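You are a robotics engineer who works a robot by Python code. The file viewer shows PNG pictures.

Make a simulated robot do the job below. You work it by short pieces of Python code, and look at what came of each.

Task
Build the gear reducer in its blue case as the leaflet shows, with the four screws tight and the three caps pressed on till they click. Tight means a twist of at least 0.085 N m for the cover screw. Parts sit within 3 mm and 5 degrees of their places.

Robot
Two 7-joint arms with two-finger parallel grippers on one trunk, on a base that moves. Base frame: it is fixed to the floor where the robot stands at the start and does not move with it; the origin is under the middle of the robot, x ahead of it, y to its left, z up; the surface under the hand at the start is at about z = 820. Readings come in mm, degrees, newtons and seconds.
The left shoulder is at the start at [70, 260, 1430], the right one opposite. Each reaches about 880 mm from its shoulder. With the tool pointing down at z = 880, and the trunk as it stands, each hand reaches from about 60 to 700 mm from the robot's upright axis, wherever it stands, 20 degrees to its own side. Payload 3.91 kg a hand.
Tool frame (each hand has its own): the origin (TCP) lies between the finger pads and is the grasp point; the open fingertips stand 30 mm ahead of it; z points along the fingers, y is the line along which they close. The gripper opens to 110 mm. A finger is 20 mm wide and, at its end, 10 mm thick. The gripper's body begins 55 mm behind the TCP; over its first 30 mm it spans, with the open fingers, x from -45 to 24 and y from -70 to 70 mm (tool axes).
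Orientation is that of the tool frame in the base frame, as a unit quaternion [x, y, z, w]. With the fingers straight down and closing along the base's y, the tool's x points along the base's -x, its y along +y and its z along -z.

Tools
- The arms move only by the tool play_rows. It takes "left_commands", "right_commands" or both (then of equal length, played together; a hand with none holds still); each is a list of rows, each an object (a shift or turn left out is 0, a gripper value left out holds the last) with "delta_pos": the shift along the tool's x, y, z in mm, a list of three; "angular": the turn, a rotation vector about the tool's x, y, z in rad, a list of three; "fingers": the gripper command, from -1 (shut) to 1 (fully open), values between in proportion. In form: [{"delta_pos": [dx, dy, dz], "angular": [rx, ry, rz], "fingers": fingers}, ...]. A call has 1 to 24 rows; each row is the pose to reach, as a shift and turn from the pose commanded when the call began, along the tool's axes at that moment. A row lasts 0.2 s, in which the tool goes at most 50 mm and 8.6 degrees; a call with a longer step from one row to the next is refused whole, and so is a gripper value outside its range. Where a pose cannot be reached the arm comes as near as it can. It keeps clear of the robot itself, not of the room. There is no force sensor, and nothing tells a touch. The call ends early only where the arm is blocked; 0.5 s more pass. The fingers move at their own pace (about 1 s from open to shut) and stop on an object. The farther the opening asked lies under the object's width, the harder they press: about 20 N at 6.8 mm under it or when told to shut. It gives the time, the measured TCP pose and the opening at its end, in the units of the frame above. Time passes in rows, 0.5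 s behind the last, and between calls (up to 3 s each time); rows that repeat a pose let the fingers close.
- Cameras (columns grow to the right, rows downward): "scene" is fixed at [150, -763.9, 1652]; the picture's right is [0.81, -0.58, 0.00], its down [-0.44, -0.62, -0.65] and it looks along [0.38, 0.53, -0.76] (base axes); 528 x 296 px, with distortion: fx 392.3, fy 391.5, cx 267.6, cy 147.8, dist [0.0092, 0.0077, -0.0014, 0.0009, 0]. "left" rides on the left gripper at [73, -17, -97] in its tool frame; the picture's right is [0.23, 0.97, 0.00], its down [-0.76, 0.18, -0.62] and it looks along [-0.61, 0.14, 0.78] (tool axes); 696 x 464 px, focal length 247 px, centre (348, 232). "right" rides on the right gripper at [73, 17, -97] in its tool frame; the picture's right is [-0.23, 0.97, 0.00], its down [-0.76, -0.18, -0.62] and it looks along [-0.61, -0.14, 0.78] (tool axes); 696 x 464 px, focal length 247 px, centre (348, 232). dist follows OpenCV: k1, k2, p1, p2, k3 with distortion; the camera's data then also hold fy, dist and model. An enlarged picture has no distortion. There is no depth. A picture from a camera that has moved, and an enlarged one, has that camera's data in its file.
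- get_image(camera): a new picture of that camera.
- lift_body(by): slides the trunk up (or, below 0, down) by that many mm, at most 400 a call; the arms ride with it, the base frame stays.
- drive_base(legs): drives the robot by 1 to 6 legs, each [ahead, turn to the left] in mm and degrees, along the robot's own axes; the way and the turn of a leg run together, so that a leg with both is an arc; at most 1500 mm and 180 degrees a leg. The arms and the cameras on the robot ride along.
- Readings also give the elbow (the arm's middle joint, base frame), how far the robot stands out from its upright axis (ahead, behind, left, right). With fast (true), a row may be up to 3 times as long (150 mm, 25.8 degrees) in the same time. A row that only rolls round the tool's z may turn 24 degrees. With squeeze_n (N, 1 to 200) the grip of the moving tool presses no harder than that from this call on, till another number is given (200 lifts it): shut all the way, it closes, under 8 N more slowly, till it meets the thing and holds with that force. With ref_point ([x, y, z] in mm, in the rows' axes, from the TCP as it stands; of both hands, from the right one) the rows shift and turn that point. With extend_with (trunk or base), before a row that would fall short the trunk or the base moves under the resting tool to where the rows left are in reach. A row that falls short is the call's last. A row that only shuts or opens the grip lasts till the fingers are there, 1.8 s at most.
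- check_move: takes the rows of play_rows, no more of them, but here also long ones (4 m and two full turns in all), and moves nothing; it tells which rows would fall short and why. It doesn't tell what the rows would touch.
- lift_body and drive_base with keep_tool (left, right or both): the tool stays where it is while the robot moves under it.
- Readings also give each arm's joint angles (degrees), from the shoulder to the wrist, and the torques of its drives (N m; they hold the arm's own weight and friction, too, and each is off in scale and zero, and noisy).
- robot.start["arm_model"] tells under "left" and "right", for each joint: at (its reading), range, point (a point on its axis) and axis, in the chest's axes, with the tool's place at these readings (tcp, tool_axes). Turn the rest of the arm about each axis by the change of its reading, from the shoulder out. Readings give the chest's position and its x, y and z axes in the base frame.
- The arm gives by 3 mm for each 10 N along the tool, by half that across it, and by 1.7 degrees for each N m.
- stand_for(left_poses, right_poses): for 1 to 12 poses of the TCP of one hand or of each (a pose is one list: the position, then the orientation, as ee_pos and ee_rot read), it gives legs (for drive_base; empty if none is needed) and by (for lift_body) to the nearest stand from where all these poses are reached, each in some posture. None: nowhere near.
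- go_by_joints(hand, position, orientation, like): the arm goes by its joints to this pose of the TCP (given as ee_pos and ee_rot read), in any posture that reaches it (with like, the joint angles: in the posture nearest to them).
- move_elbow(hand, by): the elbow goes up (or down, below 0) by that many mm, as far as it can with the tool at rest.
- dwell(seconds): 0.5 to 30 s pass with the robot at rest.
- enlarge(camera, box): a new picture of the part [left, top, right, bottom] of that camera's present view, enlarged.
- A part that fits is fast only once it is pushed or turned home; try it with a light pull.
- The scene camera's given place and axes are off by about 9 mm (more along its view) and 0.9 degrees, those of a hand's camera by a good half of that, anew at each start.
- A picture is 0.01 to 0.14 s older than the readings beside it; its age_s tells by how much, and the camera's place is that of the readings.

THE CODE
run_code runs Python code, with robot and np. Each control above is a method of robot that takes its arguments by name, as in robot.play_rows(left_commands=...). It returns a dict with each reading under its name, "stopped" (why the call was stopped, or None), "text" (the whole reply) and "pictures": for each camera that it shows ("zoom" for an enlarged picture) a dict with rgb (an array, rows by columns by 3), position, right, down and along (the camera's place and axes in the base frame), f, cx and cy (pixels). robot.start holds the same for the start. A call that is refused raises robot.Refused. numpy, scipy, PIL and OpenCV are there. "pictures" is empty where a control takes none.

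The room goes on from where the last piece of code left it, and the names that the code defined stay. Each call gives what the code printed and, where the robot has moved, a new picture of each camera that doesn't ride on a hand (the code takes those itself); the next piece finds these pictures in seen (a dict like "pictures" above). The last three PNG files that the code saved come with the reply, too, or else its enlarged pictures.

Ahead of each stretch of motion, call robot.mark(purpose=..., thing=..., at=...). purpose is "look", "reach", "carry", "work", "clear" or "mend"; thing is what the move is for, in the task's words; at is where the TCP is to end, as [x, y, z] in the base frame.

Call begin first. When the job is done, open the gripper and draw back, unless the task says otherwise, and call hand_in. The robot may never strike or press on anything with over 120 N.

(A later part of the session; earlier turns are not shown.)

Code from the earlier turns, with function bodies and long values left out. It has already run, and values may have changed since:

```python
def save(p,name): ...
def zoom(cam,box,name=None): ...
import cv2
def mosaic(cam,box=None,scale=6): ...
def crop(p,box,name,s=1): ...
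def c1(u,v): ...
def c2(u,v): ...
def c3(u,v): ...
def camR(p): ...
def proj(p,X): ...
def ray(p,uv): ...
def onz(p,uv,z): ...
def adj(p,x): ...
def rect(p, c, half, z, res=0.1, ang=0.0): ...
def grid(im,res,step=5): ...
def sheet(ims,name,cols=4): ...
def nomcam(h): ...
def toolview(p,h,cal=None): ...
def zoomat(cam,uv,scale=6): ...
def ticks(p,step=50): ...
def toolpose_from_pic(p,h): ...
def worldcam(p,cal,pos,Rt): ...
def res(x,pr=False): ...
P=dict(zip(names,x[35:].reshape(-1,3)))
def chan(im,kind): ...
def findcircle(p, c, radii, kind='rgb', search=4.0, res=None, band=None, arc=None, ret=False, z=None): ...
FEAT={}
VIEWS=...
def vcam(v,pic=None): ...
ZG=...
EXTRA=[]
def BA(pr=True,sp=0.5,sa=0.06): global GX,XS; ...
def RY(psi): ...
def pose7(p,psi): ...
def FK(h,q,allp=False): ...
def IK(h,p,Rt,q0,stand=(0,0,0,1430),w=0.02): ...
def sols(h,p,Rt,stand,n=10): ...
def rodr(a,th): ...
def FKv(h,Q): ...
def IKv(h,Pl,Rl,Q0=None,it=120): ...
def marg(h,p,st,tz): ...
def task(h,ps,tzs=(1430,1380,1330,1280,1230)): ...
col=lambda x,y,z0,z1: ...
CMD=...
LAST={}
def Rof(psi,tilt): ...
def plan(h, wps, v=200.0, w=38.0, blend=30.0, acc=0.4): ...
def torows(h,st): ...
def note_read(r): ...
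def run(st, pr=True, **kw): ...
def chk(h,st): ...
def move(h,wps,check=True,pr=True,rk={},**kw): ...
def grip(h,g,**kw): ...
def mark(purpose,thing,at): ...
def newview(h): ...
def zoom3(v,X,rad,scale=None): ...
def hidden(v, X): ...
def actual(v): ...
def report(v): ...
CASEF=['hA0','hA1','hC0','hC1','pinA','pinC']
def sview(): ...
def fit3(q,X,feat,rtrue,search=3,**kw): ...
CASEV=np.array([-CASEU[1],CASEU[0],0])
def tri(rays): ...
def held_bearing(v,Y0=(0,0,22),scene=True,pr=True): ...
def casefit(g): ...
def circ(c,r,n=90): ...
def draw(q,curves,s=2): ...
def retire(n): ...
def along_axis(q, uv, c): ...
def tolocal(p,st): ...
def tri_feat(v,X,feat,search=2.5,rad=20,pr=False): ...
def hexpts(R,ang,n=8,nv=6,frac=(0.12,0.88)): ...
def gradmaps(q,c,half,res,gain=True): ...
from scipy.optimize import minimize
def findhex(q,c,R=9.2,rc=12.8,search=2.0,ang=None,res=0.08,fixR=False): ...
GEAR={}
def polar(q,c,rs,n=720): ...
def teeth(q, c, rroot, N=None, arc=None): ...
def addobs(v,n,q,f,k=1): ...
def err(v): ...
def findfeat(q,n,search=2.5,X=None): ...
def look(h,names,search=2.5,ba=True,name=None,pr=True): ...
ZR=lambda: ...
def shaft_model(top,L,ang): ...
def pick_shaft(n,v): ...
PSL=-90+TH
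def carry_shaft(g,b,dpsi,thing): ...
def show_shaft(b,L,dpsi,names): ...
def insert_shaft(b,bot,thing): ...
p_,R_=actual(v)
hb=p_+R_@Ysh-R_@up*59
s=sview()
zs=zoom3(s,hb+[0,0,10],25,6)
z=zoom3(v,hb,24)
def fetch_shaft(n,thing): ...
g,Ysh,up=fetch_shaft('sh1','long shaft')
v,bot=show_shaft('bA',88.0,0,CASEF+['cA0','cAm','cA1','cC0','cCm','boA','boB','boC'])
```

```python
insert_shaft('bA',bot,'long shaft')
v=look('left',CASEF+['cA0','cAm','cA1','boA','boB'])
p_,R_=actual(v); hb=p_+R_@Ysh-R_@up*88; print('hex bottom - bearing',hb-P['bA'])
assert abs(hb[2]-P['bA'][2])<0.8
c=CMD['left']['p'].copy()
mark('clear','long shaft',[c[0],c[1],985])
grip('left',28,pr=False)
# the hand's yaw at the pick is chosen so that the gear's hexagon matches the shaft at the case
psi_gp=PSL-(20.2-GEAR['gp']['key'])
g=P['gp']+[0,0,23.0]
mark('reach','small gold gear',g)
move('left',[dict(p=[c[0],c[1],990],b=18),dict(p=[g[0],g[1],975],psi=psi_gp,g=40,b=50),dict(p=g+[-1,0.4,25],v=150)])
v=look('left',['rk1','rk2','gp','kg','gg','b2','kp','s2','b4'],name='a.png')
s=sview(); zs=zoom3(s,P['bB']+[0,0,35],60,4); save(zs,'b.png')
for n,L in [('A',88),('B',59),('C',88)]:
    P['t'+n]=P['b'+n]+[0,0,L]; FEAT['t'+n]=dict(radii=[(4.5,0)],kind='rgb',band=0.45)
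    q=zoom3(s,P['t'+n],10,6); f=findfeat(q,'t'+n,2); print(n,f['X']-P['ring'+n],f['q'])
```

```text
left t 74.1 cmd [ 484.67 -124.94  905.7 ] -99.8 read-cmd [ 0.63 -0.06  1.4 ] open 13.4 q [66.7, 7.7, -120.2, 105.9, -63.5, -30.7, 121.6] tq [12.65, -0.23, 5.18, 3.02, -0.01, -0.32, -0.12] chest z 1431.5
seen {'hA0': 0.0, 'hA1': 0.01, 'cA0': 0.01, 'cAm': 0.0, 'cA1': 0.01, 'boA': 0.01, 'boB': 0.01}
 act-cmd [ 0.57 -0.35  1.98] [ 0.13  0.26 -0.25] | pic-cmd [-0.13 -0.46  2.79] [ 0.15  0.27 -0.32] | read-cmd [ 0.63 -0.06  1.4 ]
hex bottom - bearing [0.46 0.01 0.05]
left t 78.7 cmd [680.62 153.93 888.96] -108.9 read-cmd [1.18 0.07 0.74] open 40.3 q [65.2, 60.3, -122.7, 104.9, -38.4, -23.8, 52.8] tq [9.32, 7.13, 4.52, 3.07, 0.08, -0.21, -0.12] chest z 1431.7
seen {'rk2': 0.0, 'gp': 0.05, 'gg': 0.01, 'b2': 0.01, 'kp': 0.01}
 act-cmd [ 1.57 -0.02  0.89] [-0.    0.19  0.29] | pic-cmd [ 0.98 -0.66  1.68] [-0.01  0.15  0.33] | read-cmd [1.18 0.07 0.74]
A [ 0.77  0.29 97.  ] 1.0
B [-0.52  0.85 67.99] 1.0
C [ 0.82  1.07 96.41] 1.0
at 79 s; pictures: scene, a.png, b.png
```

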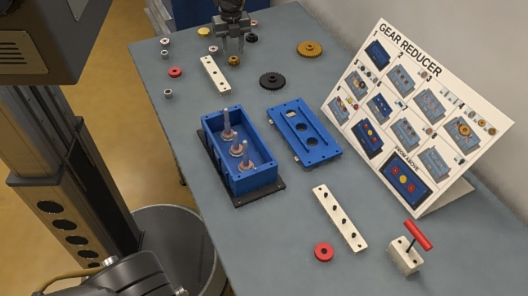

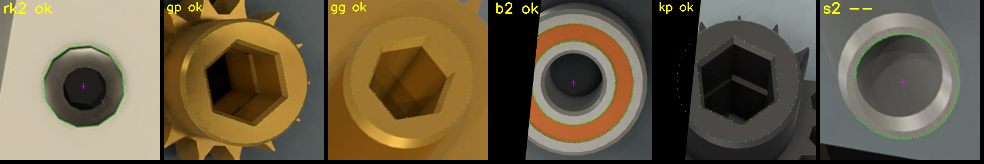

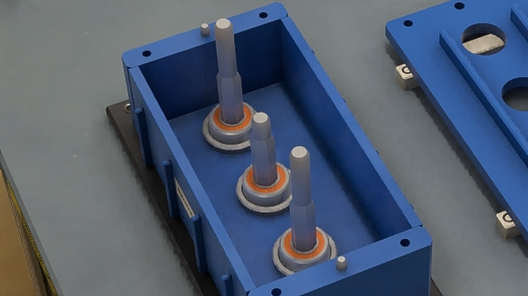

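```python
s=sview()
def shaft_top(n):
    L={'A':87.9,'B':58.9,'C':87.9}[n]; X=P['ring'+n]+[0,0,9+L]
    q=zoom3(sview(),X,10,6); f=findfeat(q,'t'+n,2.5,X); print('top',n,f['X']-P['ring'+n],'q %.2f'%f['q']); return f['X']-P['ring'+n]
TOPS={n:shaft_top(n) for n in 'ABC'}
def shaft_hex(qs,n,ang,z=None):
    # angle of the shaft's hexagon from its foot edges that face each camera
    c=P['ring'+n]+[0,0,9] if z is None else np.r_[P['ring'+n][:2],z]; res=0.06; M=[gradmaps(q,c,13,res) for q in qs]
    def sc(x):
        p,nr=hexpts(8.05,x[2],10); t=0
        for q,(im,G,c0) in zip(qs,M):
            d=q['position'][:2]-c[:2]; d/=np.linalg.norm(d); w=np.clip((nr@d)*3,0,1)
            t+=(np.sqrt(np.abs(G(p+x[:2],nr))+1e-4)*w).sum()/w.sum()
        return t
    best=max(((sc(np.array([a,b,k])),a,b,k) for a in np.arange(-1,1.1,.2) for b in np.arange(-1,1.1,.2) for k in np.arange(ang-14,ang+14.1,2)))
    x0=np.array(best[1:]); x=minimize(lambda x:-sc(x),x0,method='Nelder-Mead',options=dict(initial_simplex=np.vstack([x0,x0+np.diag([.1,.1,1])]))).x
    ims=[]
    for im,G,c0 in M:
        im=np.clip(im.astype(float)*max(1,200/np.percentile(im,97)),0,255).astype(np.uint8)
        for p in hexpts(8.05,x[2],4,frac=(0,1))[0]+x[:2]: cv2.circle(im,(int(round(c0-p[1]/res)),int(round(c0-p[0]/res))),1,(0,255,0),-1)
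        ims.append(im)
    return x,ims
def held_gear(v,Y,ang):
    p_,R_=actual(v); X=p_+R_@Y; q=zoom3(v,X,17); f=findhex(q,X,search=2,ang=ang)
    k=12.7/f['rc']; X3=q['position']+(f['X']-q['position'])*k
    print('gear in tool',R_.T@(f['X']-p_),'by size',R_.T@(X3-p_),'hex %.1f'%f['ang'],'R %.2f rc %.2f'%(f['R'],f['rc']))
    return f
def pick_gear(n,v,names,dz=23.0):
    g=P[n]+[0,0,dz]-err(v)
    move('left',[dict(p=g)],v=80,pr=False)
    grip('left',0)
    v2=look('left',[k for k in names if k!=n]); p_,R_=actual(v2)
    q=zoom3(v2,P[n],17); f=findhex(q,P[n],search=2,ang=GEAR[n]['hex']); Y=R_.T@(f['X']-p_); print('hub in tool',Y,'hex %.1f rc %.2f'%(f['ang'],f['rc']))
    FEAT[n]=None; return g,Y
g,Yg=pick_gear('gp',v,['rk1','rk2','kg','gg','b2','kp'])
t=P['ringA']+TOPS['A']
mark('carry','small gold gear',[t[0],t[1],P['ringA'][2]+9+45])
move('left',[dict(p=g+[-10,-10,80],b=50),dict(p=[t[0]+12,t[1]+25,t[2]+66],psi=PSL,b=25),dict(p=t+[-0.3,0.3,45+7],v=100)])
v=look('left',CASEF+['cA0','cAm','cA1','boA','boB','boC','cC0','cCm','tB','tC'],name='a.png')
f=held_gear(v,Yg,20.2); print('hub - shaft top',f['X']-(P['ringA']+TOPS['A']))
s=sview(); x,ims=shaft_hex([zoom3(v,P['bA'],14),zoom3(s,P['bA'],14,6)],'A',80.2); print('shaft',x)
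sheet([f['im']]+ims,'b.png',3)
```

```text
top A [ 0.87  0.43 96.9 ] q 1.00
top B [-0.55  0.8  67.9 ] q 1.00
top C [ 0.55  0.68 96.9 ] q 1.00
left t 80.4 cmd [679.98 153.55 863.12] -108.9 read-cmd [ 0.42 -1.75  0.38] open 26.1 q [62.6, 57.7, -124.1, 100.8, -34.3, -23.1, 51.1] tq [9.65, 7.32, 4.08, 3.56, -0.03, -0.15, -0.1] chest z 1431.7
seen {'rk2': 0.0, 'gg': 0.02, 'b2': 0.03, 'kp': 0.01}
 act-cmd [0.37 0.08 1.2 ] [-0.06  0.28 -0.23] | pic-cmd [-0.16  0.16  2.34] [-0.09  0.27 -0.26] | read-cmd [ 0.42 -1.75  0.38]
hub in tool [-0.    0.06 23.26] hex 11.2 rc 12.82
left t 83.7 cmd [ 485.01 -124.86  992.87] -99.8 read-cmd [1.79 0.46 0.53] open 26.1 q [79.0, 5.4, -119.5, 120.3, -68.5, -24.6, 137.7] tq [13.88, -0.14, 6.03, 4.12, 0.05, -0.2, -0.07] chest z 1431.7
seen {'hA0': 0.01, 'hA1': 0.01, 'pinA': 0.01, 'cA0': 0.01, 'cAm': 0.0, 'cA1': 0.01, 'boA': 0.02, 'boB': 0.01, 'boC': 0.01, 'cCm': 0.03, 'tB': 0.0}
 act-cmd [ 0.66 -0.26  1.23] [ 0.06 -0.16 -0.15] | pic-cmd [ 0.75 -0.49  1.97] [ 0.05 -0.19 -0.13] | read-cmd [1.79 0.46 0.53]
gear in tool [ 0.06  0.22 23.26] by size [ 0.19  0.19 23.05] hex 21.3 R 9.26 rc 12.72
hub - shaft top [ 0.62  0.06 29.99]
shaft [ 0.76  0.41 80.21]
at 84 s; pictures: scene, a.png, b.png
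```

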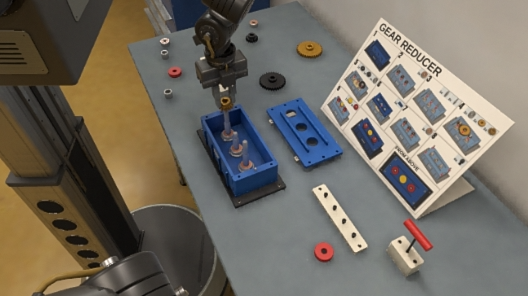

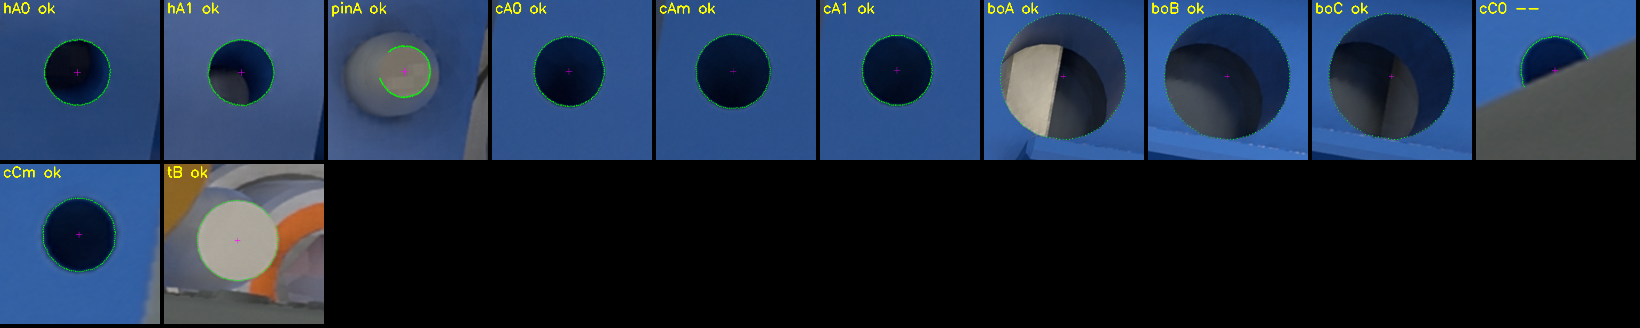

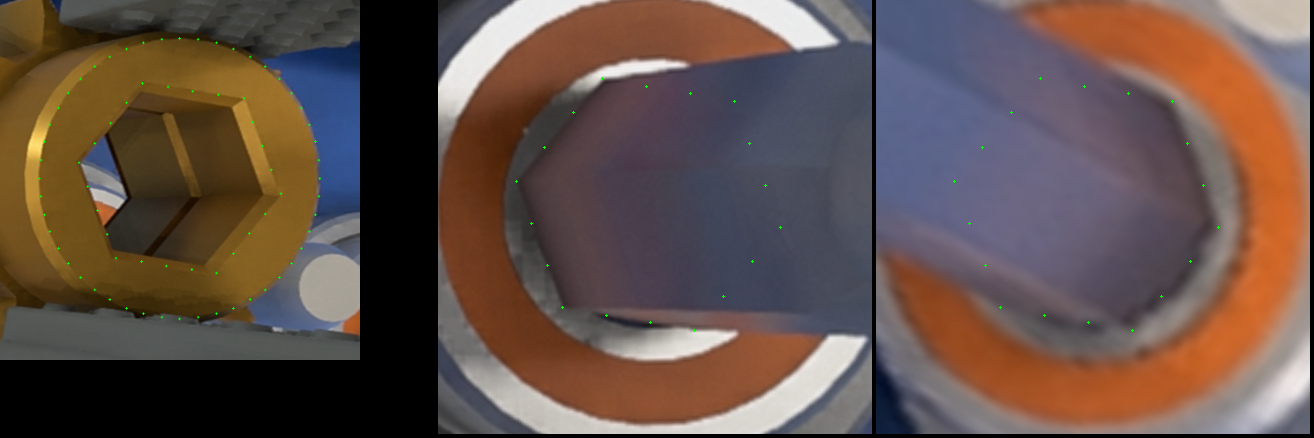

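```python
v['obs'].pop('tB'); P['tB']=P['ringB']+TOPS['B']
def defl(h,e0):
    pic=robot.get_image(camera=h)['pictures'][h]; pos,_=toolpose_from_pic(pic,h)
    d=(pos+np.array(LAST[h+'_ee_pos']))/2-CMD[h]['p']-e0; print('  give',d); return d
c=CMD['left']['p'].copy(); e0=err(v); d=np.array([-0.7,-0.05,0]); ps=CMD['left']['psi']-0.7
zfin=P['ringA'][2]+9+22; dz=zfin-f['X'][2]
mark('work','small gold gear',c+d+[0,0,dz])
move('left',[dict(p=c+d+[0,0,-5],psi=ps,v=30,b=2),dict(p=c+d+[0,0,-14],v=35,b=0),dict(p=c+d+[0,0,dz+50],v=70,b=0),dict(p=c+d+[0,0,dz+36],v=30)])
assert defl('left',e0)[2]<2.5
move('left',[dict(p=c+d+[0,0,dz+6],v=55,b=0),dict(p=c+d+[0,0,dz-0.8],v=25)])
v=look('left',CASEF+['cA0','cAm','cA1','boA','boB'])
p_,R_=actual(v); print('hub top - seat',(p_+R_@Yg)-(P['ringA']+[0,0,31]))
s=sview(); zs=zoom3(s,P['bA']+[0,0,15],25,6); z=zoom3(v,P['bA']+[0,0,15],26)
sheet([z['rgb'],zs['rgb']],'b.png',2)
```

```text
left t 85.8 cmd [ 484.31 -124.91  932.98] -100.5 read-cmd [ 0.39 -0.09  0.62] open 26.1 q [71.5, 6.1, -122.1, 110.6, -63.9, -28.9, 127.4] tq [13.51, -2.09, 5.94, 4.01, 0.12, -0.26, -0.08] chest z 1431.7
  give [-0.12 -0.63 -0.08]
left t 87.6 cmd [ 484.31 -124.91  896.18] -100.5 read-cmd [ 0.29 -1.39  1.82] open 26.1 q [67.7, 6.0, -124.2, 104.6, -59.5, -30.3, 121.3] tq [12.2, -1.04, 5.54, 3.54, 0.27, -0.13, -0.06] chest z 1431.8
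seen {'hA0': 0.0, 'hA1': 0.0, 'cA0': 0.0, 'cAm': 0.01, 'cA1': 0.0, 'boA': 0.0, 'boB': 0.02}
 act-cmd [ 0.09 -0.71  2.11] [ 0.05 -0.12  0.03] | pic-cmd [ 0.07 -0.77  3.05] [ 0.06 -0.1   0.09] | read-cmd [ 0.29 -1.39  1.82]
hub top - seat [ 0.03 -0.01  0.05]
at 88 s; pictures: scene, b.png
```

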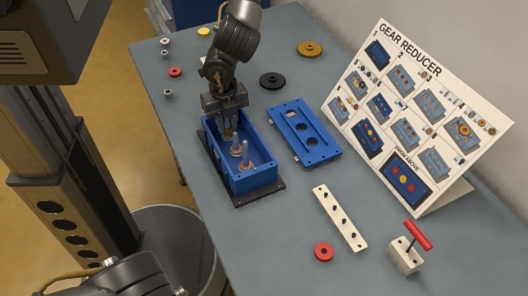

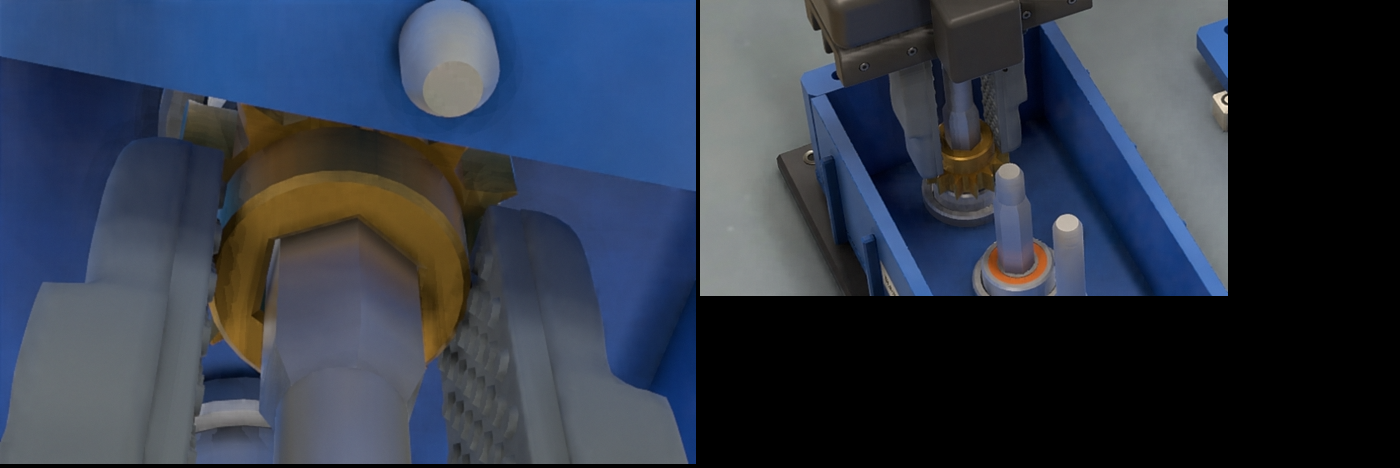

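```python
s=sview(); x,ims=shaft_hex([zoom3(s,P['bB'],14,6)],'B',78.4); print('shaft B',x)
c=CMD['left']['p'].copy()
mark('clear','small gold gear',[c[0],c[1],985])
grip('left',38,pr=False)
psi_gg=PSL+(GEAR['gg']['key']-78.4)
g=P['gg']+[0,0,23.0]
mark('reach','large gold gear',g)
move('left',[dict(p=[c[0],c[1],992],b=18),dict(p=[g[0]-60,g[1]-25,955],psi=psi_gg,g=40,b=80,v=230),dict(p=g+[-1,0.4,22],v=150)])
v=look('left',['rk1','rk2','kg','gg','kp','b4','cA0','cA1','cAm'],name='a.png')
save(v['pic'],'b.png')
```

```text
shaft B [-0.39  0.41 68.15]
left t 91.9 cmd [928.19  59.99 886.08] -79.0 read-cmd [ 0.81 -0.99  0.82] open 40.0 q [67.9, 28.2, -129.8, 30.8, -42.5, 27.3, 67.6] tq [17.01, 5.27, 2.2, -4.86, 0.14, -0.24, 0.0] chest z 1431.7
seen {'kg': 0.01, 'gg': 0.02, 'cA1': 0.0}
 act-cmd [ 0.14 -1.03  1.47] [ 0.04  0.17 -0.17] | pic-cmd [-0.6  -1.13  1.97] [ 0.06  0.14 -0.23] | read-cmd [ 0.81 -0.99  0.82]
at 92 s; pictures: scene, a.png, b.png
```

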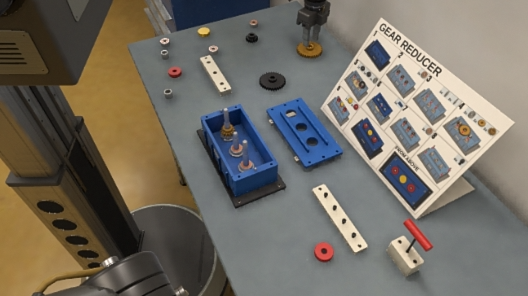

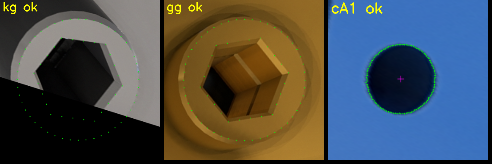

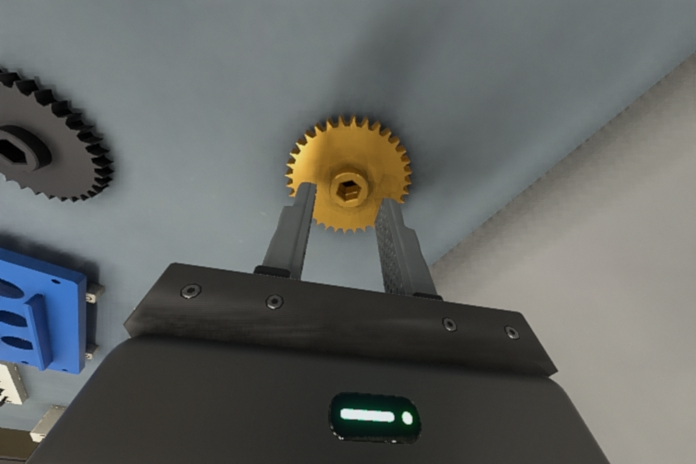

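```python
def hexmodel(c,ang,z0,z1):
    out=[]
    for k in range(6):
        a=np.radians(ang+60*k); out.append(np.c_[np.full(6,c[0]+8.05*np.cos(a)),np.full(6,c[1]+8.05*np.sin(a)),np.linspace(z0,z1,6)])
    return np.vstack(out)
def bright(q,k=None):
    q=dict(q); im=q['rgb'].astype(float); q['rgb']=np.clip(im*(k or max(1,220/np.percentile(im,99))),0,255).astype(np.uint8); return q
s=sview(); ims=[]
for n,a0 in [('B',78.4),('C',75.5)]:
    c=P['ring'+n]+[*TOPS[n][:2]*0.7,9]; zs=bright(zoom3(s,c+[0,0,20],14,6))
    u=proj(zs,c+[0,0,20]); S_=6
    for cur in ([],[hexmodel(c,a0,c[2],c[2]+38)],[hexmodel(c,a0-10,c[2],c[2]+38)]):
        im=draw(zs,cur,S_); ims.append(im[int((u[1]-60)*S_):int((u[1]+60)*S_),int((u[0]-40)*S_):int((u[0]+40)*S_)])
sheet(ims,'a.png',3)
```

```text
at 92 s; pictures: a.png
```

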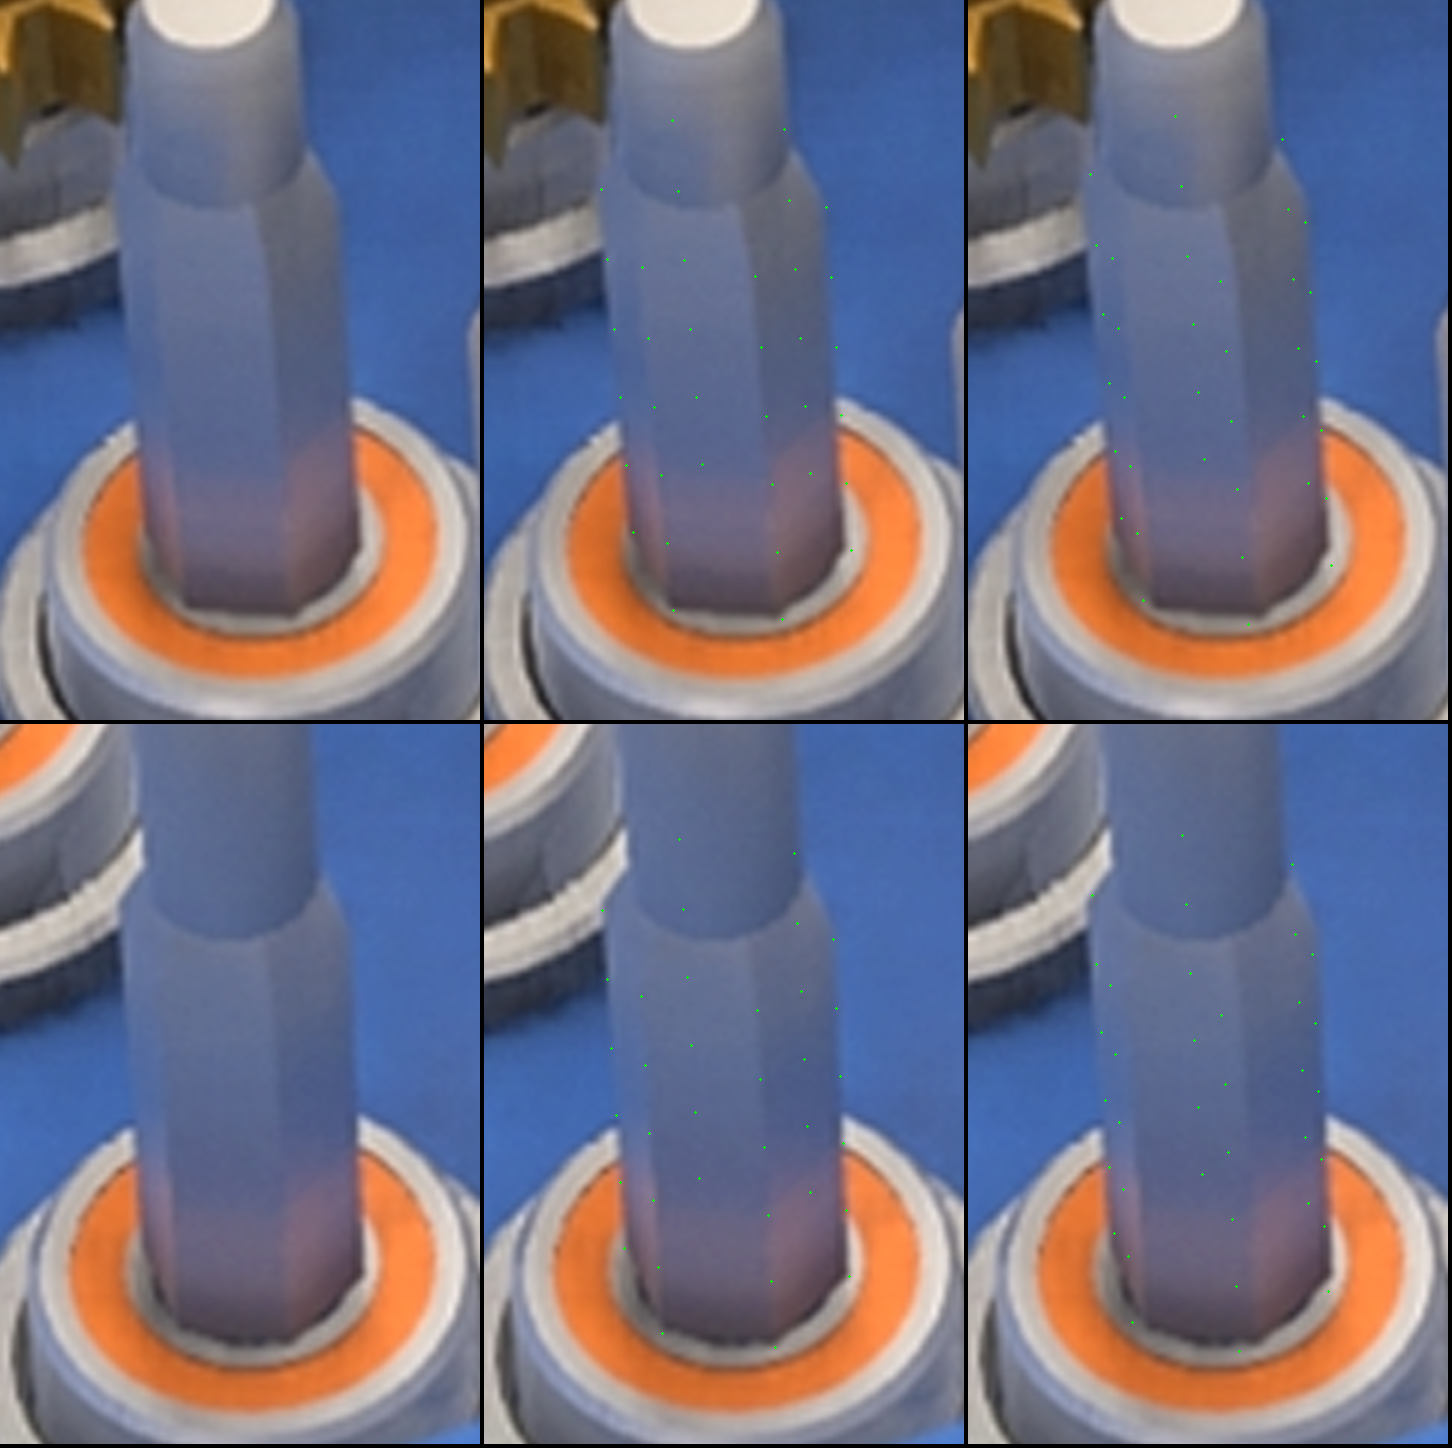

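```python
g,Yg=pick_gear('gg',v,['kg','cA1','cAm','cC1','cCm'])
t=P['ringB']+TOPS['B']
mark('carry','large gold gear',[t[0],t[1],P['ringB'][2]+9+45])
move('left',[dict(p=g+[-40,-20,75],b=60),dict(p=[t[0]+60,t[1]+10,1003],psi=PSL,b=30),dict(p=[t[0]-0.5,t[1]+0.3,1000],b=20,v=120),dict(p=t+[-0.5,0.3,45+7],v=80)])
v=look('left',CASEF+['cA0','cAm','cA1','boA','boB','boC','cC0','cCm'],name='a.png')
f=held_gear(v,Yg,78.4); print('hub - shaft top',f['X']-(P['ringB']+TOPS['B']))
c=f['X']-[0,0,10.1]; z=zoom3(v,c,48); print('gear teeth',teeth(z,c,40.2,N=34,arc=(20,140)))
cp=P['ringA']+[0.4,0.2,21]; zp=zoom3(v,cp,24); print('pinion',teeth(zp,cp,14.6,N=14,arc=(200,320)))
im=rect(zp,cp,24,cp[2],0.07)
for k in range(14):
    a=np.radians(20.2+k*360/14); cv2.circle(im,(int((24-19.5*np.sin(a))/0.07),int((24-19.5*np.cos(a))/0.07)),3,(0,255,0),-1)
im2=rect(z,c,50,c[2],0.146)
for k in range(34):
    a=np.radians(78.4+k*360/34); cv2.circle(im2,(int((50-44.5*np.sin(a))/0.146),int((50-44.5*np.cos(a))/0.146)),2,(0,255,0),-1)
sheet([im,im2,v['pic']['rgb']],'b.png',3)
```

```text
left t 93.6 cmd [929.09  60.57 862.62] -79.0 read-cmd [ 0.11 -0.27  0.48] open 26.5 q [62.3, 22.7, -136.7, 17.7, -36.8, 37.0, 71.2] tq [16.62, 5.51, 1.0, -7.35, -0.12, -0.11, 0.0] chest z 1431.7
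seen {'cA1': 0.0, 'cC1': 0.03, 'cCm': 0.02}
 act-cmd [-0.22 -1.24  1.05] [ 0.09  0.31 -0.13] | pic-cmd [-0.51 -2.14  1.02] [ 0.08  0.31 -0.16] | read-cmd [ 0.11 -0.27  0.48]
hub in tool [ 0.07  0.1  22.59] hex 39.8 rc 12.75
left t 98.0 cmd [ 473.18 -183.63  963.86] -99.8 read-cmd [-0.58 -2.27  0.54] open 0.0 q [73.6, 0.0, -115.4, 105.2, -69.8, -22.3, 130.0] tq [14.32, -1.64, 6.98, 3.03, 0.13, -0.04, -0.11] chest z 1431.7
seen {'hA1': 0.0, 'hC0': 0.01, 'cA0': 0.0, 'cAm': 0.0, 'cA1': 0.0, 'boA': 0.0, 'boB': 0.02, 'boC': 0.02, 'cC0': 0.0, 'cCm': 0.01}
 act-cmd [-0.2  -1.14  0.88] [ 0.18 -0.07  0.17] | pic-cmd [-0.28 -1.32  1.56] [ 0.21 -0.02  0.19] | read-cmd [-0.58 -2.27  0.54]
gear in tool [ 1.81 -1.79 22.6 ] by size [ 2.31 -1.9  21.8 ] hex 25.6 R 9.24 rc 12.78
hub - shaft top [-2.12  1.36 30.26]
gear teeth (34, np.float64(7.710642894413192), np.float64(0.003303599212232732))
pinion (14, np.float64(4.666916034742167), np.float64(0.045145950797731337))
at 98 s; pictures: scene, a.png
```

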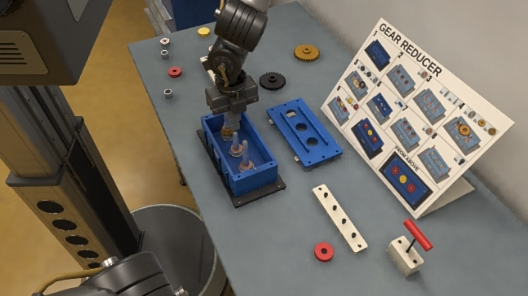

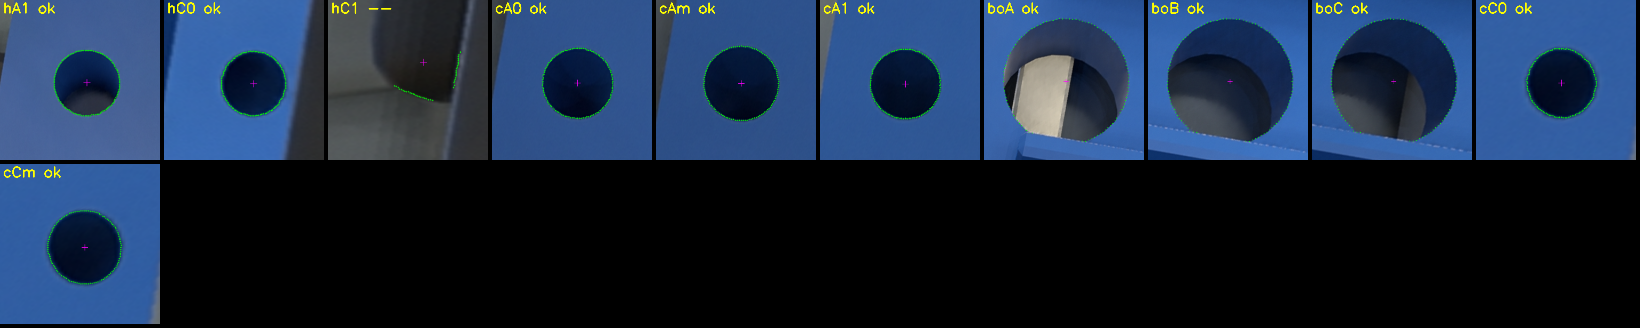

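```python
s=sview(); X=onz(vcam(s),(306,51.5),P['gg'][2]); zs=zoom3(s,X,50,6); save(zs,'a.png'); print(X)
f=findhex(zs,X,search=8,fixR=True,R=9.35,rc=12.7); print(f['X'],f['X']-P['gg'],f['ang'],f['s'])
print(teeth(zs,f['X']-[0,0,10.1],40.2,N=34))
sheet([f['im']],'b.png')
print(LAST['text'])
```

```text
[898.34  42.06 841.1 ]
[903.27  46.46 841.1 ] [-25.98 -13.1    0.  ] 39.80476993514722 0.7550120055870169
(34, np.float64(4.509523406090805), np.float64(0.03427093603041072))
time_s: 98.0
left_ee_pos: [472.6, -185.9, 964.4]
left_ee_rot: [0.763, 0.646, 0.001, -0.001]
left_opening: 0.0
left_joint angles: [73.6, 0.0, -115.4, 105.2, -69.8, -22.3, 130.0]
left_joint torques: [14.32, -1.64, 6.98, 3.03, 0.13, -0.04, -0.11]
left_elbow: [658.4, -67.9, 1313.7]
right_ee_pos: [120.0, -585.8, 1030.2]
right_ee_rot: [-0.386, 0.923, 0.001, 0.0]
right_opening: 44.0
right_joint angles: [82.7, 85.3, -116.7, 122.8, -60.8, -18.1, 42.8]
right_joint torques: [7.93, 3.29, 3.4, 1.34, 0.07, 0.05, -0.29]
right_elbow: [-83.5, -609.5, 1411.0]
left joints allow a turn about the tool's z of: [310.0, -40.0]
trunk travel left (down, up): [-943.0, -3.0]
robot x, y, heading: [172.7, -14.2, -34.6]
stands out: [504.0, 284.0, 326.0, 707.0]
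chest position: [173.3, -16.2, 1431.7]
chest axes: [[0.8226, -0.5685, 0.0], [0.5685, 0.8226, 0.0005], [-0.0003, -0.0004, 1.0]]
at 98 s; pictures: a.png, b.png
```

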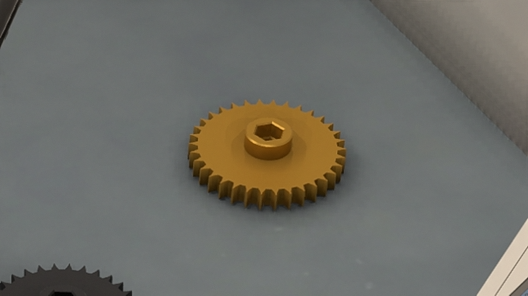

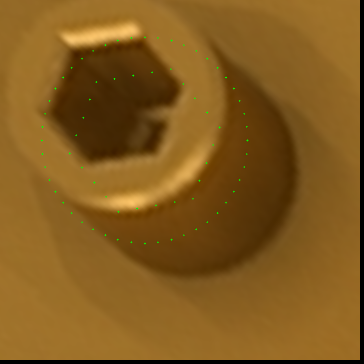

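```python
f=findhex(zs,f['X']+[4,2.5,0],search=3,fixR=True,R=9.35,rc=12.7); print(f['X']-P['gg'],f['ang'],f['s'])
P['gg2']=f['X']; FEAT['gg2']=dict(radii=[(12.7,0)],hex=f['ang']); addobs(VIEWS[0],'gg2',zs,dict(f,q=1),8); ZG[[i for i,g_ in enumerate(ZG) if 'gp' in g_][0]].append('gg2')
N,ph,a=teeth(zs,f['X']-[0,0,10.1],40.2,N=34); print(ph,a,[round((f['ang']+60*k-ph+180/N)%(360/N)-180/N,1) for k in range(3)])
GEAR['gg2']=dict(hex=f['ang'],N=34,key=f['ang']+60)
psi_gg=PSL+(GEAR['gg2']['key']-78.4); print(psi_gg)
g=P['gg2']+[0,0,21.0]; c=CMD['left']['p'].copy()
mark('mend','large gold gear',g)
move('left',[dict(p=c+[25,5,28],g=40,b=20),dict(p=[g[0]-60,g[1]-25,950],psi=psi_gg,b=80,v=230),dict(p=g+[-0.2,1,22],v=150)])
v=look('left',['kg','gg2','kp','cA0','cA1','cAm','cC1','cCm'],name='a.png')
c=P['gg2']-[0,0,10.1]; N,ph,a=teeth(zoom3(v,c,48),c,40.2,N=34); hx=findfeat(zoom3(v,P['gg2'],17),'gg2')['ang']; print(hx,ph,a,[round((hx+60*k-ph+180/N)%(360/N)-180/N,1) for k in range(3)])
```

```text
[-21.98 -10.17   0.  ] 39.069454567798694 0.9794898215527843
3.6271302665166125 0.07222869652713272 [np.float64(3.7), np.float64(0.1), np.float64(-3.4)]
-79.14554543220132
left t 101.5 cmd [907.07  50.39 884.1 ] -79.1 read-cmd [1.23 0.31 1.4 ] open 40.0 q [68.8, 32.4, -122.3, 41.7, -45.6, 17.0, 67.2] tq [16.9, 5.41, 3.83, -3.27, 0.13, -0.2, -0.05] chest z 1431.7
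seen {'kg': 0.0, 'gg2': 0.0, 'cA1': 0.01, 'cAm': 0.0, 'cC1': 0.0, 'cCm': 0.01}
 act-cmd [0.24 0.24 2.22] [-0.11  0.06 -0.01] | pic-cmd [ 0.15 -0.01  3.63] [-0.13  0.06 -0.02] | read-cmd [1.23 0.31 1.4 ]
39.042330585207786 3.7078373340308532 0.09902103407653469 [np.float64(3.6), np.float64(0.0), np.float64(-3.5)]
at 102 s; pictures: scene, a.png
```

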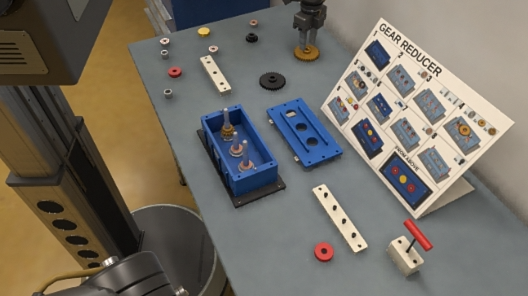

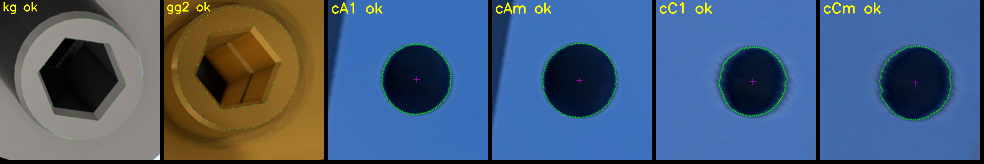

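```python
g,Yg=pick_gear('gg2',v,['kg','cA1','cAm','cC1','cCm'],dz=20.7)
tq0=np.array(LAST['left_joint torques']); print(LAST['left_opening'])
vv=newview('left'); z=zoom3(vv,P['gg2']-[0,0,5],24); save(z,'a.png')
mark('carry','large gold gear',g+[0,0,8])
move('left',[dict(p=g+[0,0,8])],v=15)
vv=newview('left'); f=held_gear(vv,Yg,39.0); z=zoom3(vv,f['X']-[0,0,5],24); save(z,'b.png')
print(np.array(LAST['left_joint torques'])-tq0)
```

```text
left t 103.4 cmd [909.03  50.76 859.59] -79.1 read-cmd [ 0.97 -0.66  1.71] open 26.8 q [64.5, 27.6, -124.3, 30.9, -43.3, 22.5, 65.9] tq [16.0, 5.97, 2.37, -4.34, 0.02, -0.47, 0.0] chest z 1431.8
seen {'cA1': 0.0, 'cC1': 0.01, 'cCm': 0.0}
 act-cmd [-0.04 -0.4   2.72] [-0.07 -0.03  0.01] | pic-cmd [-0.39 -0.5   3.67] [-0.04 -0.03  0.04] | read-cmd [ 0.97 -0.66  1.71]
hub in tool [ 0.31  0.12 21.18] hex 39.1 rc 12.75
26.8
left t 104.8 cmd [909.03  50.76 867.59] -79.1 read-cmd [ 0.27 -0.56 -1.89] open 26.8 q [65.5, 28.9, -123.3, 33.7, -44.0, 20.7, 65.9] tq [19.52, 5.8, 3.41, -4.89, -0.03, -0.14, -0.1] chest z 1432.5
gear in tool [ 0.31  0.12 21.18] by size [ 0.79  0.01 20.44] hex 39.2 R 9.16 rc 12.78
[ 3.52 -0.17  1.04 -0.55 -0.05  0.33 -0.1 ]
at 105 s; pictures: scene, a.png, b.png
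```

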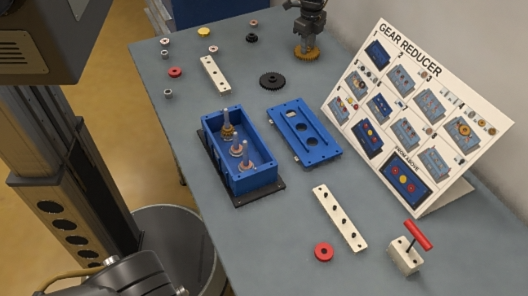

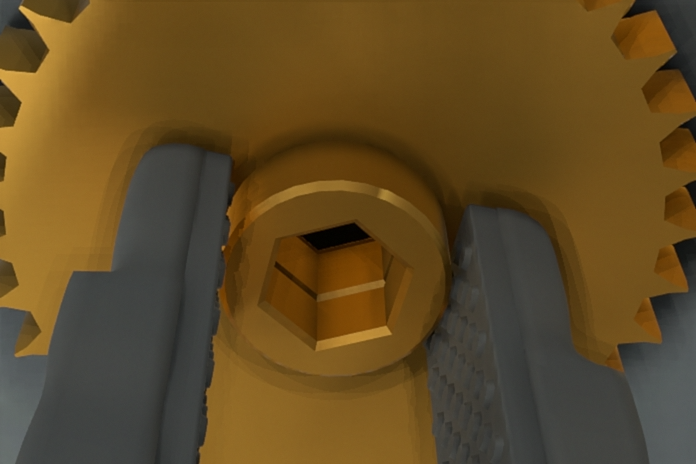

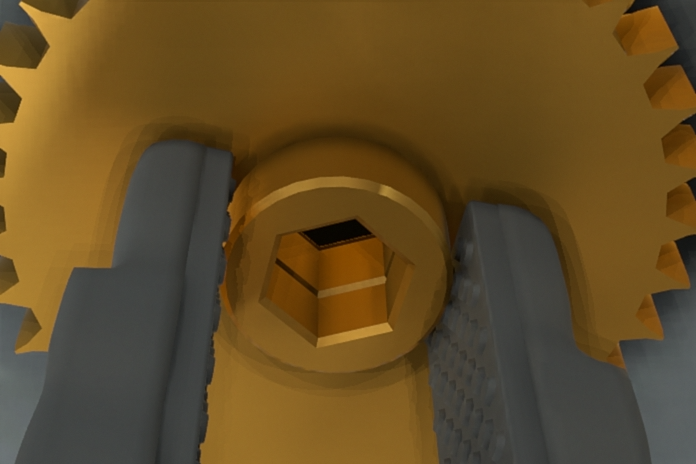

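```python
t=P['ringB']+TOPS['B']
mark('carry','large gold gear',[t[0],t[1],P['ringB'][2]+9+45])
move('left',[dict(p=[830,-15,905],psi=-85)],v=80,acc=1.0)
vv=newview('left'); f=held_gear(vv,Yg,39.0-5.9); print(LAST['left_opening'])
p_,R_=actual(vv); Y1=R_.T@(f['X']-p_)
assert np.linalg.norm(Y1-Yg)<0.4 and LAST['left_opening']>26
move('left',[dict(p=[660,-150,975],psi=-95,b=70),dict(p=[t[0]+55,t[1]-3,1003],psi=PSL,b=30),dict(p=[t[0],t[1]+1,1000],b=20,v=70),dict(p=t+[0,1,43+9],v=55)],v=90,acc=1.0)
assert LAST['left_opening']>26
v=look('left',CASEF+['cA0','cAm','cA1','boA','boB','boC','cC0','cCm'],name='a.png')
f=held_gear(v,Yg,78.4); print('hub - shaft top',f['X']-(P['ringB']+TOPS['B']))
c=f['X']-[0,0,10.1]; z=zoom3(v,c,48); print('gear teeth',teeth(z,c,40.2,N=34,arc=(20,140)))
cp=P['ringA']+[0.4,0.2,21]; zp=zoom3(v,cp,24); print('pinion',teeth(zp,cp,14.6,N=14,arc=(200,320)))
im=rect(zp,cp,24,cp[2],0.08)
for k in range(14):
    a=np.radians(20.2+k*360/14); cv2.circle(im,(int((24-19.5*np.sin(a))/0.08),int((24-19.5*np.cos(a))/0.08)),3,(0,255,0),-1)
im2=rect(z,c,50,c[2],0.166)
for k in range(34):
    a=np.radians(78.4+k*360/34); cv2.circle(im2,(int((50-44.5*np.sin(a))/0.166),int((50-44.5*np.cos(a))/0.166)),2,(0,255,0),-1)
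sheet([im,im2,v['pic']['rgb']],'b.png',3)
```

```text
left t 107.7 cmd [830. -15. 905.] -85.0 read-cmd [ 1.7 -0.8 -0.1] open 26.8 q [73.4, 34.6, -119.1, 67.8, -49.2, 0.6, 76.9] tq [18.09, 2.64, 6.35, -1.04, -0.06, -0.01, -0.1] chest z 1432.5
gear in tool [ 0.42  0.16 21.18] by size [ 0.4   0.17 21.22] hex 33.2 R 9.27 rc 12.70
26.8
left t 115.2 cmd [ 473.69 -182.96  963.93] -99.8 read-cmd [-0.19 -0.44  0.67] open 26.8 q [75.5, -0.8, -118.2, 105.9, -66.9, -21.4, 130.6] tq [14.73, -1.67, 7.18, 4.18, -0.02, -0.16, -0.06] chest z 1431.6
seen {'hA1': 0.0, 'hC1': 0.02, 'pinA': 0.0, 'cA0': 0.0, 'cAm': 0.0, 'cA1': 0.0, 'boA': 0.01, 'boB': 0.01, 'boC': 0.01, 'cC0': 0.0, 'cCm': 0.0}
 act-cmd [ 0.36 -0.18  0.97] [ 0.15 -0.09 -0.19] | pic-cmd [ 0.08 -0.86  1.8 ] [ 0.13 -0.09 -0.15] | read-cmd [-0.19 -0.44  0.67]
gear in tool [ 0.38  0.11 21.18] by size [ 0.6   0.06 20.86] hex 18.6 R 9.13 rc 12.73
hub - shaft top [ 0.59  1.26 31.75]
gear teeth (34, np.float64(4.105183227956912), np.float64(0.15639392987750705))
pinion (14, np.float64(2.254563200082664), np.float64(0.021744776080747357))
at 115 s; pictures: scene, a.png
```

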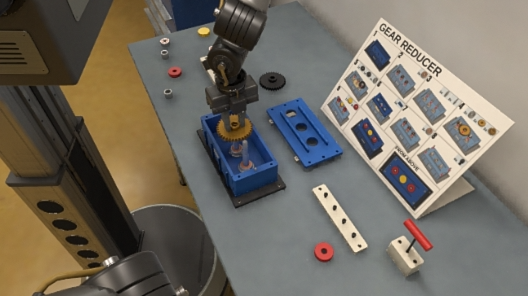

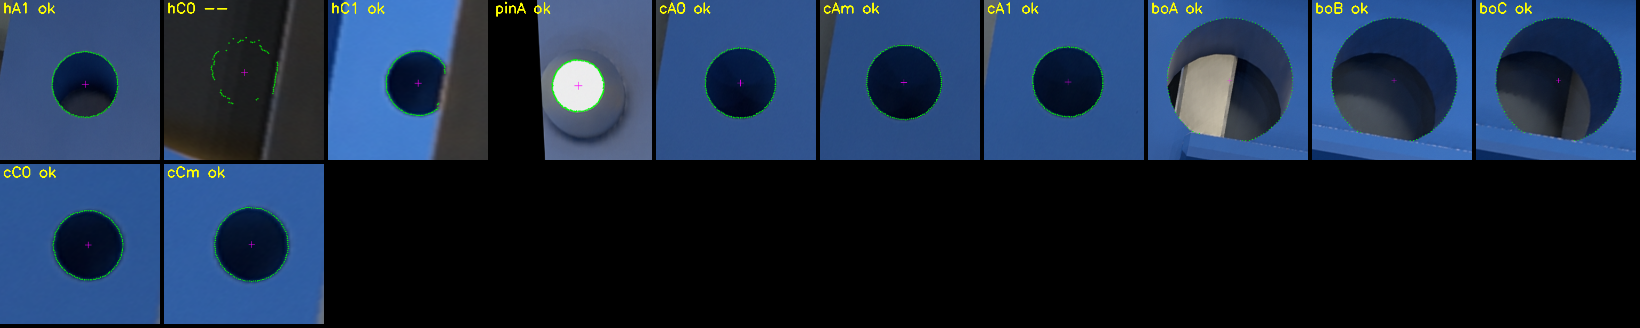

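View /workdir/runs/start0/b.png

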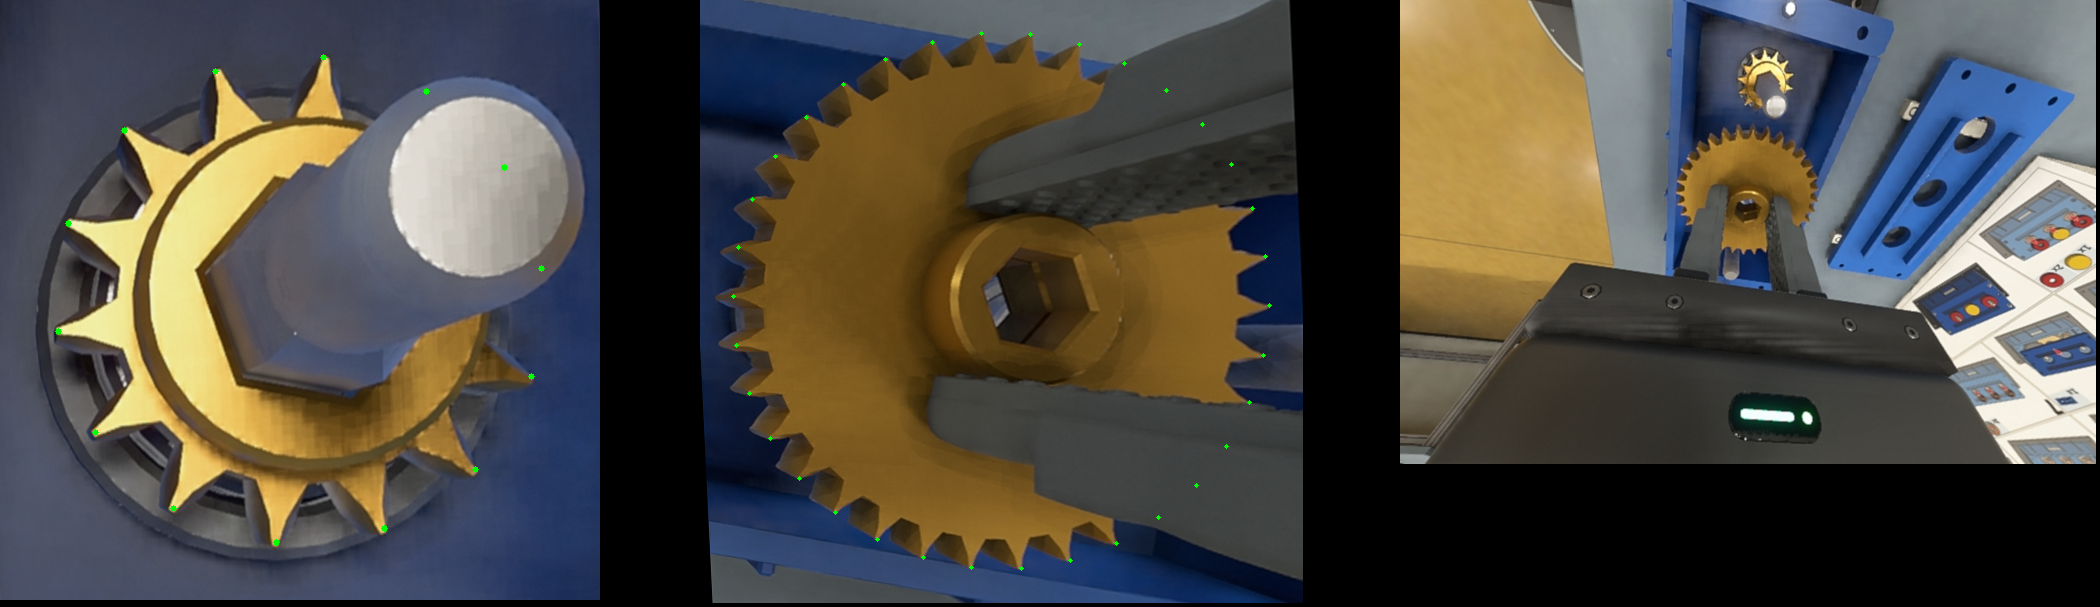

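```python
def lower_gear(n,f,zfin,thing,dpsi=0.0,long=False,level=1):
    c=CMD['left']['p'].copy(); e0=err(v); top=P['ring'+n]+TOPS[n]; d=top-f['X']; d[:2]-=TOPS[n][:2]*0.3; d[2]=0; ps=CMD['left']['psi']+dpsi
    dz=zfin-f['X'][2]; gap=f['X'][2]-22-top[2]; dhex=P['ring'+n][2]+53+22-f['X'][2]
    mark('work',thing,c+d+[0,0,dz])
    wp=[dict(p=c+d+[0,0,-gap+3],psi=ps,v=30,b=2),dict(p=c+d+[0,0,-gap-6],v=30,b=0)]
    if long: wp.append(dict(p=c+d+[0,0,dhex+5],v=65,b=0))
    wp.append(dict(p=c+d+[0,0,dhex-8],v=30)); move('left',wp)
    assert defl('left',e0)[2]<2.5
    wp=[dict(p=c+d+[0,0,dz+15],v=50,b=0)] if level==1 else []
    move('left',wp+[dict(p=c+d+[0,0,dz-1.5],v=22)])
lower_gear('B',f,P['ringB'][2]+31,'large gold gear')
v=look('left',CASEF+['cA0','cAm','cA1','boA','boB','boC','cC0','cCm'])
p_,R_=actual(v); print('hub top - seat',(p_+R_@Yg)-(P['ringB']+[0,0,31]))
s=sview(); zs=zoom3(s,P['bB']+[0,20,15],45,6); z=zoom3(v,P['ringB']+42*CASEV+[0,0,21],26)
sheet([z['rgb'],zs['rgb']],'b.png',2)
```

```text
left t 117.0 cmd [ 473.27 -184.46  931.28] -99.8 read-cmd [ 0.63 -0.14  0.42] open 26.8 q [71.7, -1.1, -120.0, 100.4, -64.1, -23.2, 125.7] tq [15.07, -3.09, 6.96, 4.16, 0.1, -0.18, -0.06] chest z 1431.6
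  give [-0.14 -0.36 -0.32]
left t 118.7 cmd [ 473.27 -184.46  893.78] -99.8 read-cmd [ 0.23 -0.14  2.52] open 26.8 q [68.0, -1.5, -122.4, 94.3, -60.0, -24.1, 120.3] tq [13.42, -2.91, 6.19, 3.21, 0.24, -0.28, -0.1] chest z 1432.5
seen {'hA1': 0.0, 'cA0': 0.0, 'boA': 0.01, 'boB': 0.01, 'boC': 0.01}
 act-cmd [-0.12 -0.91  2.66] [ 0.17 -0.09 -0.22] | pic-cmd [-0.56 -2.25  3.57] [ 0.2  -0.12 -0.24] | read-cmd [ 0.23 -0.14  2.52]
hub top - seat [-0.88 -0.22  0.16]
at 119 s; pictures: scene, b.png
```

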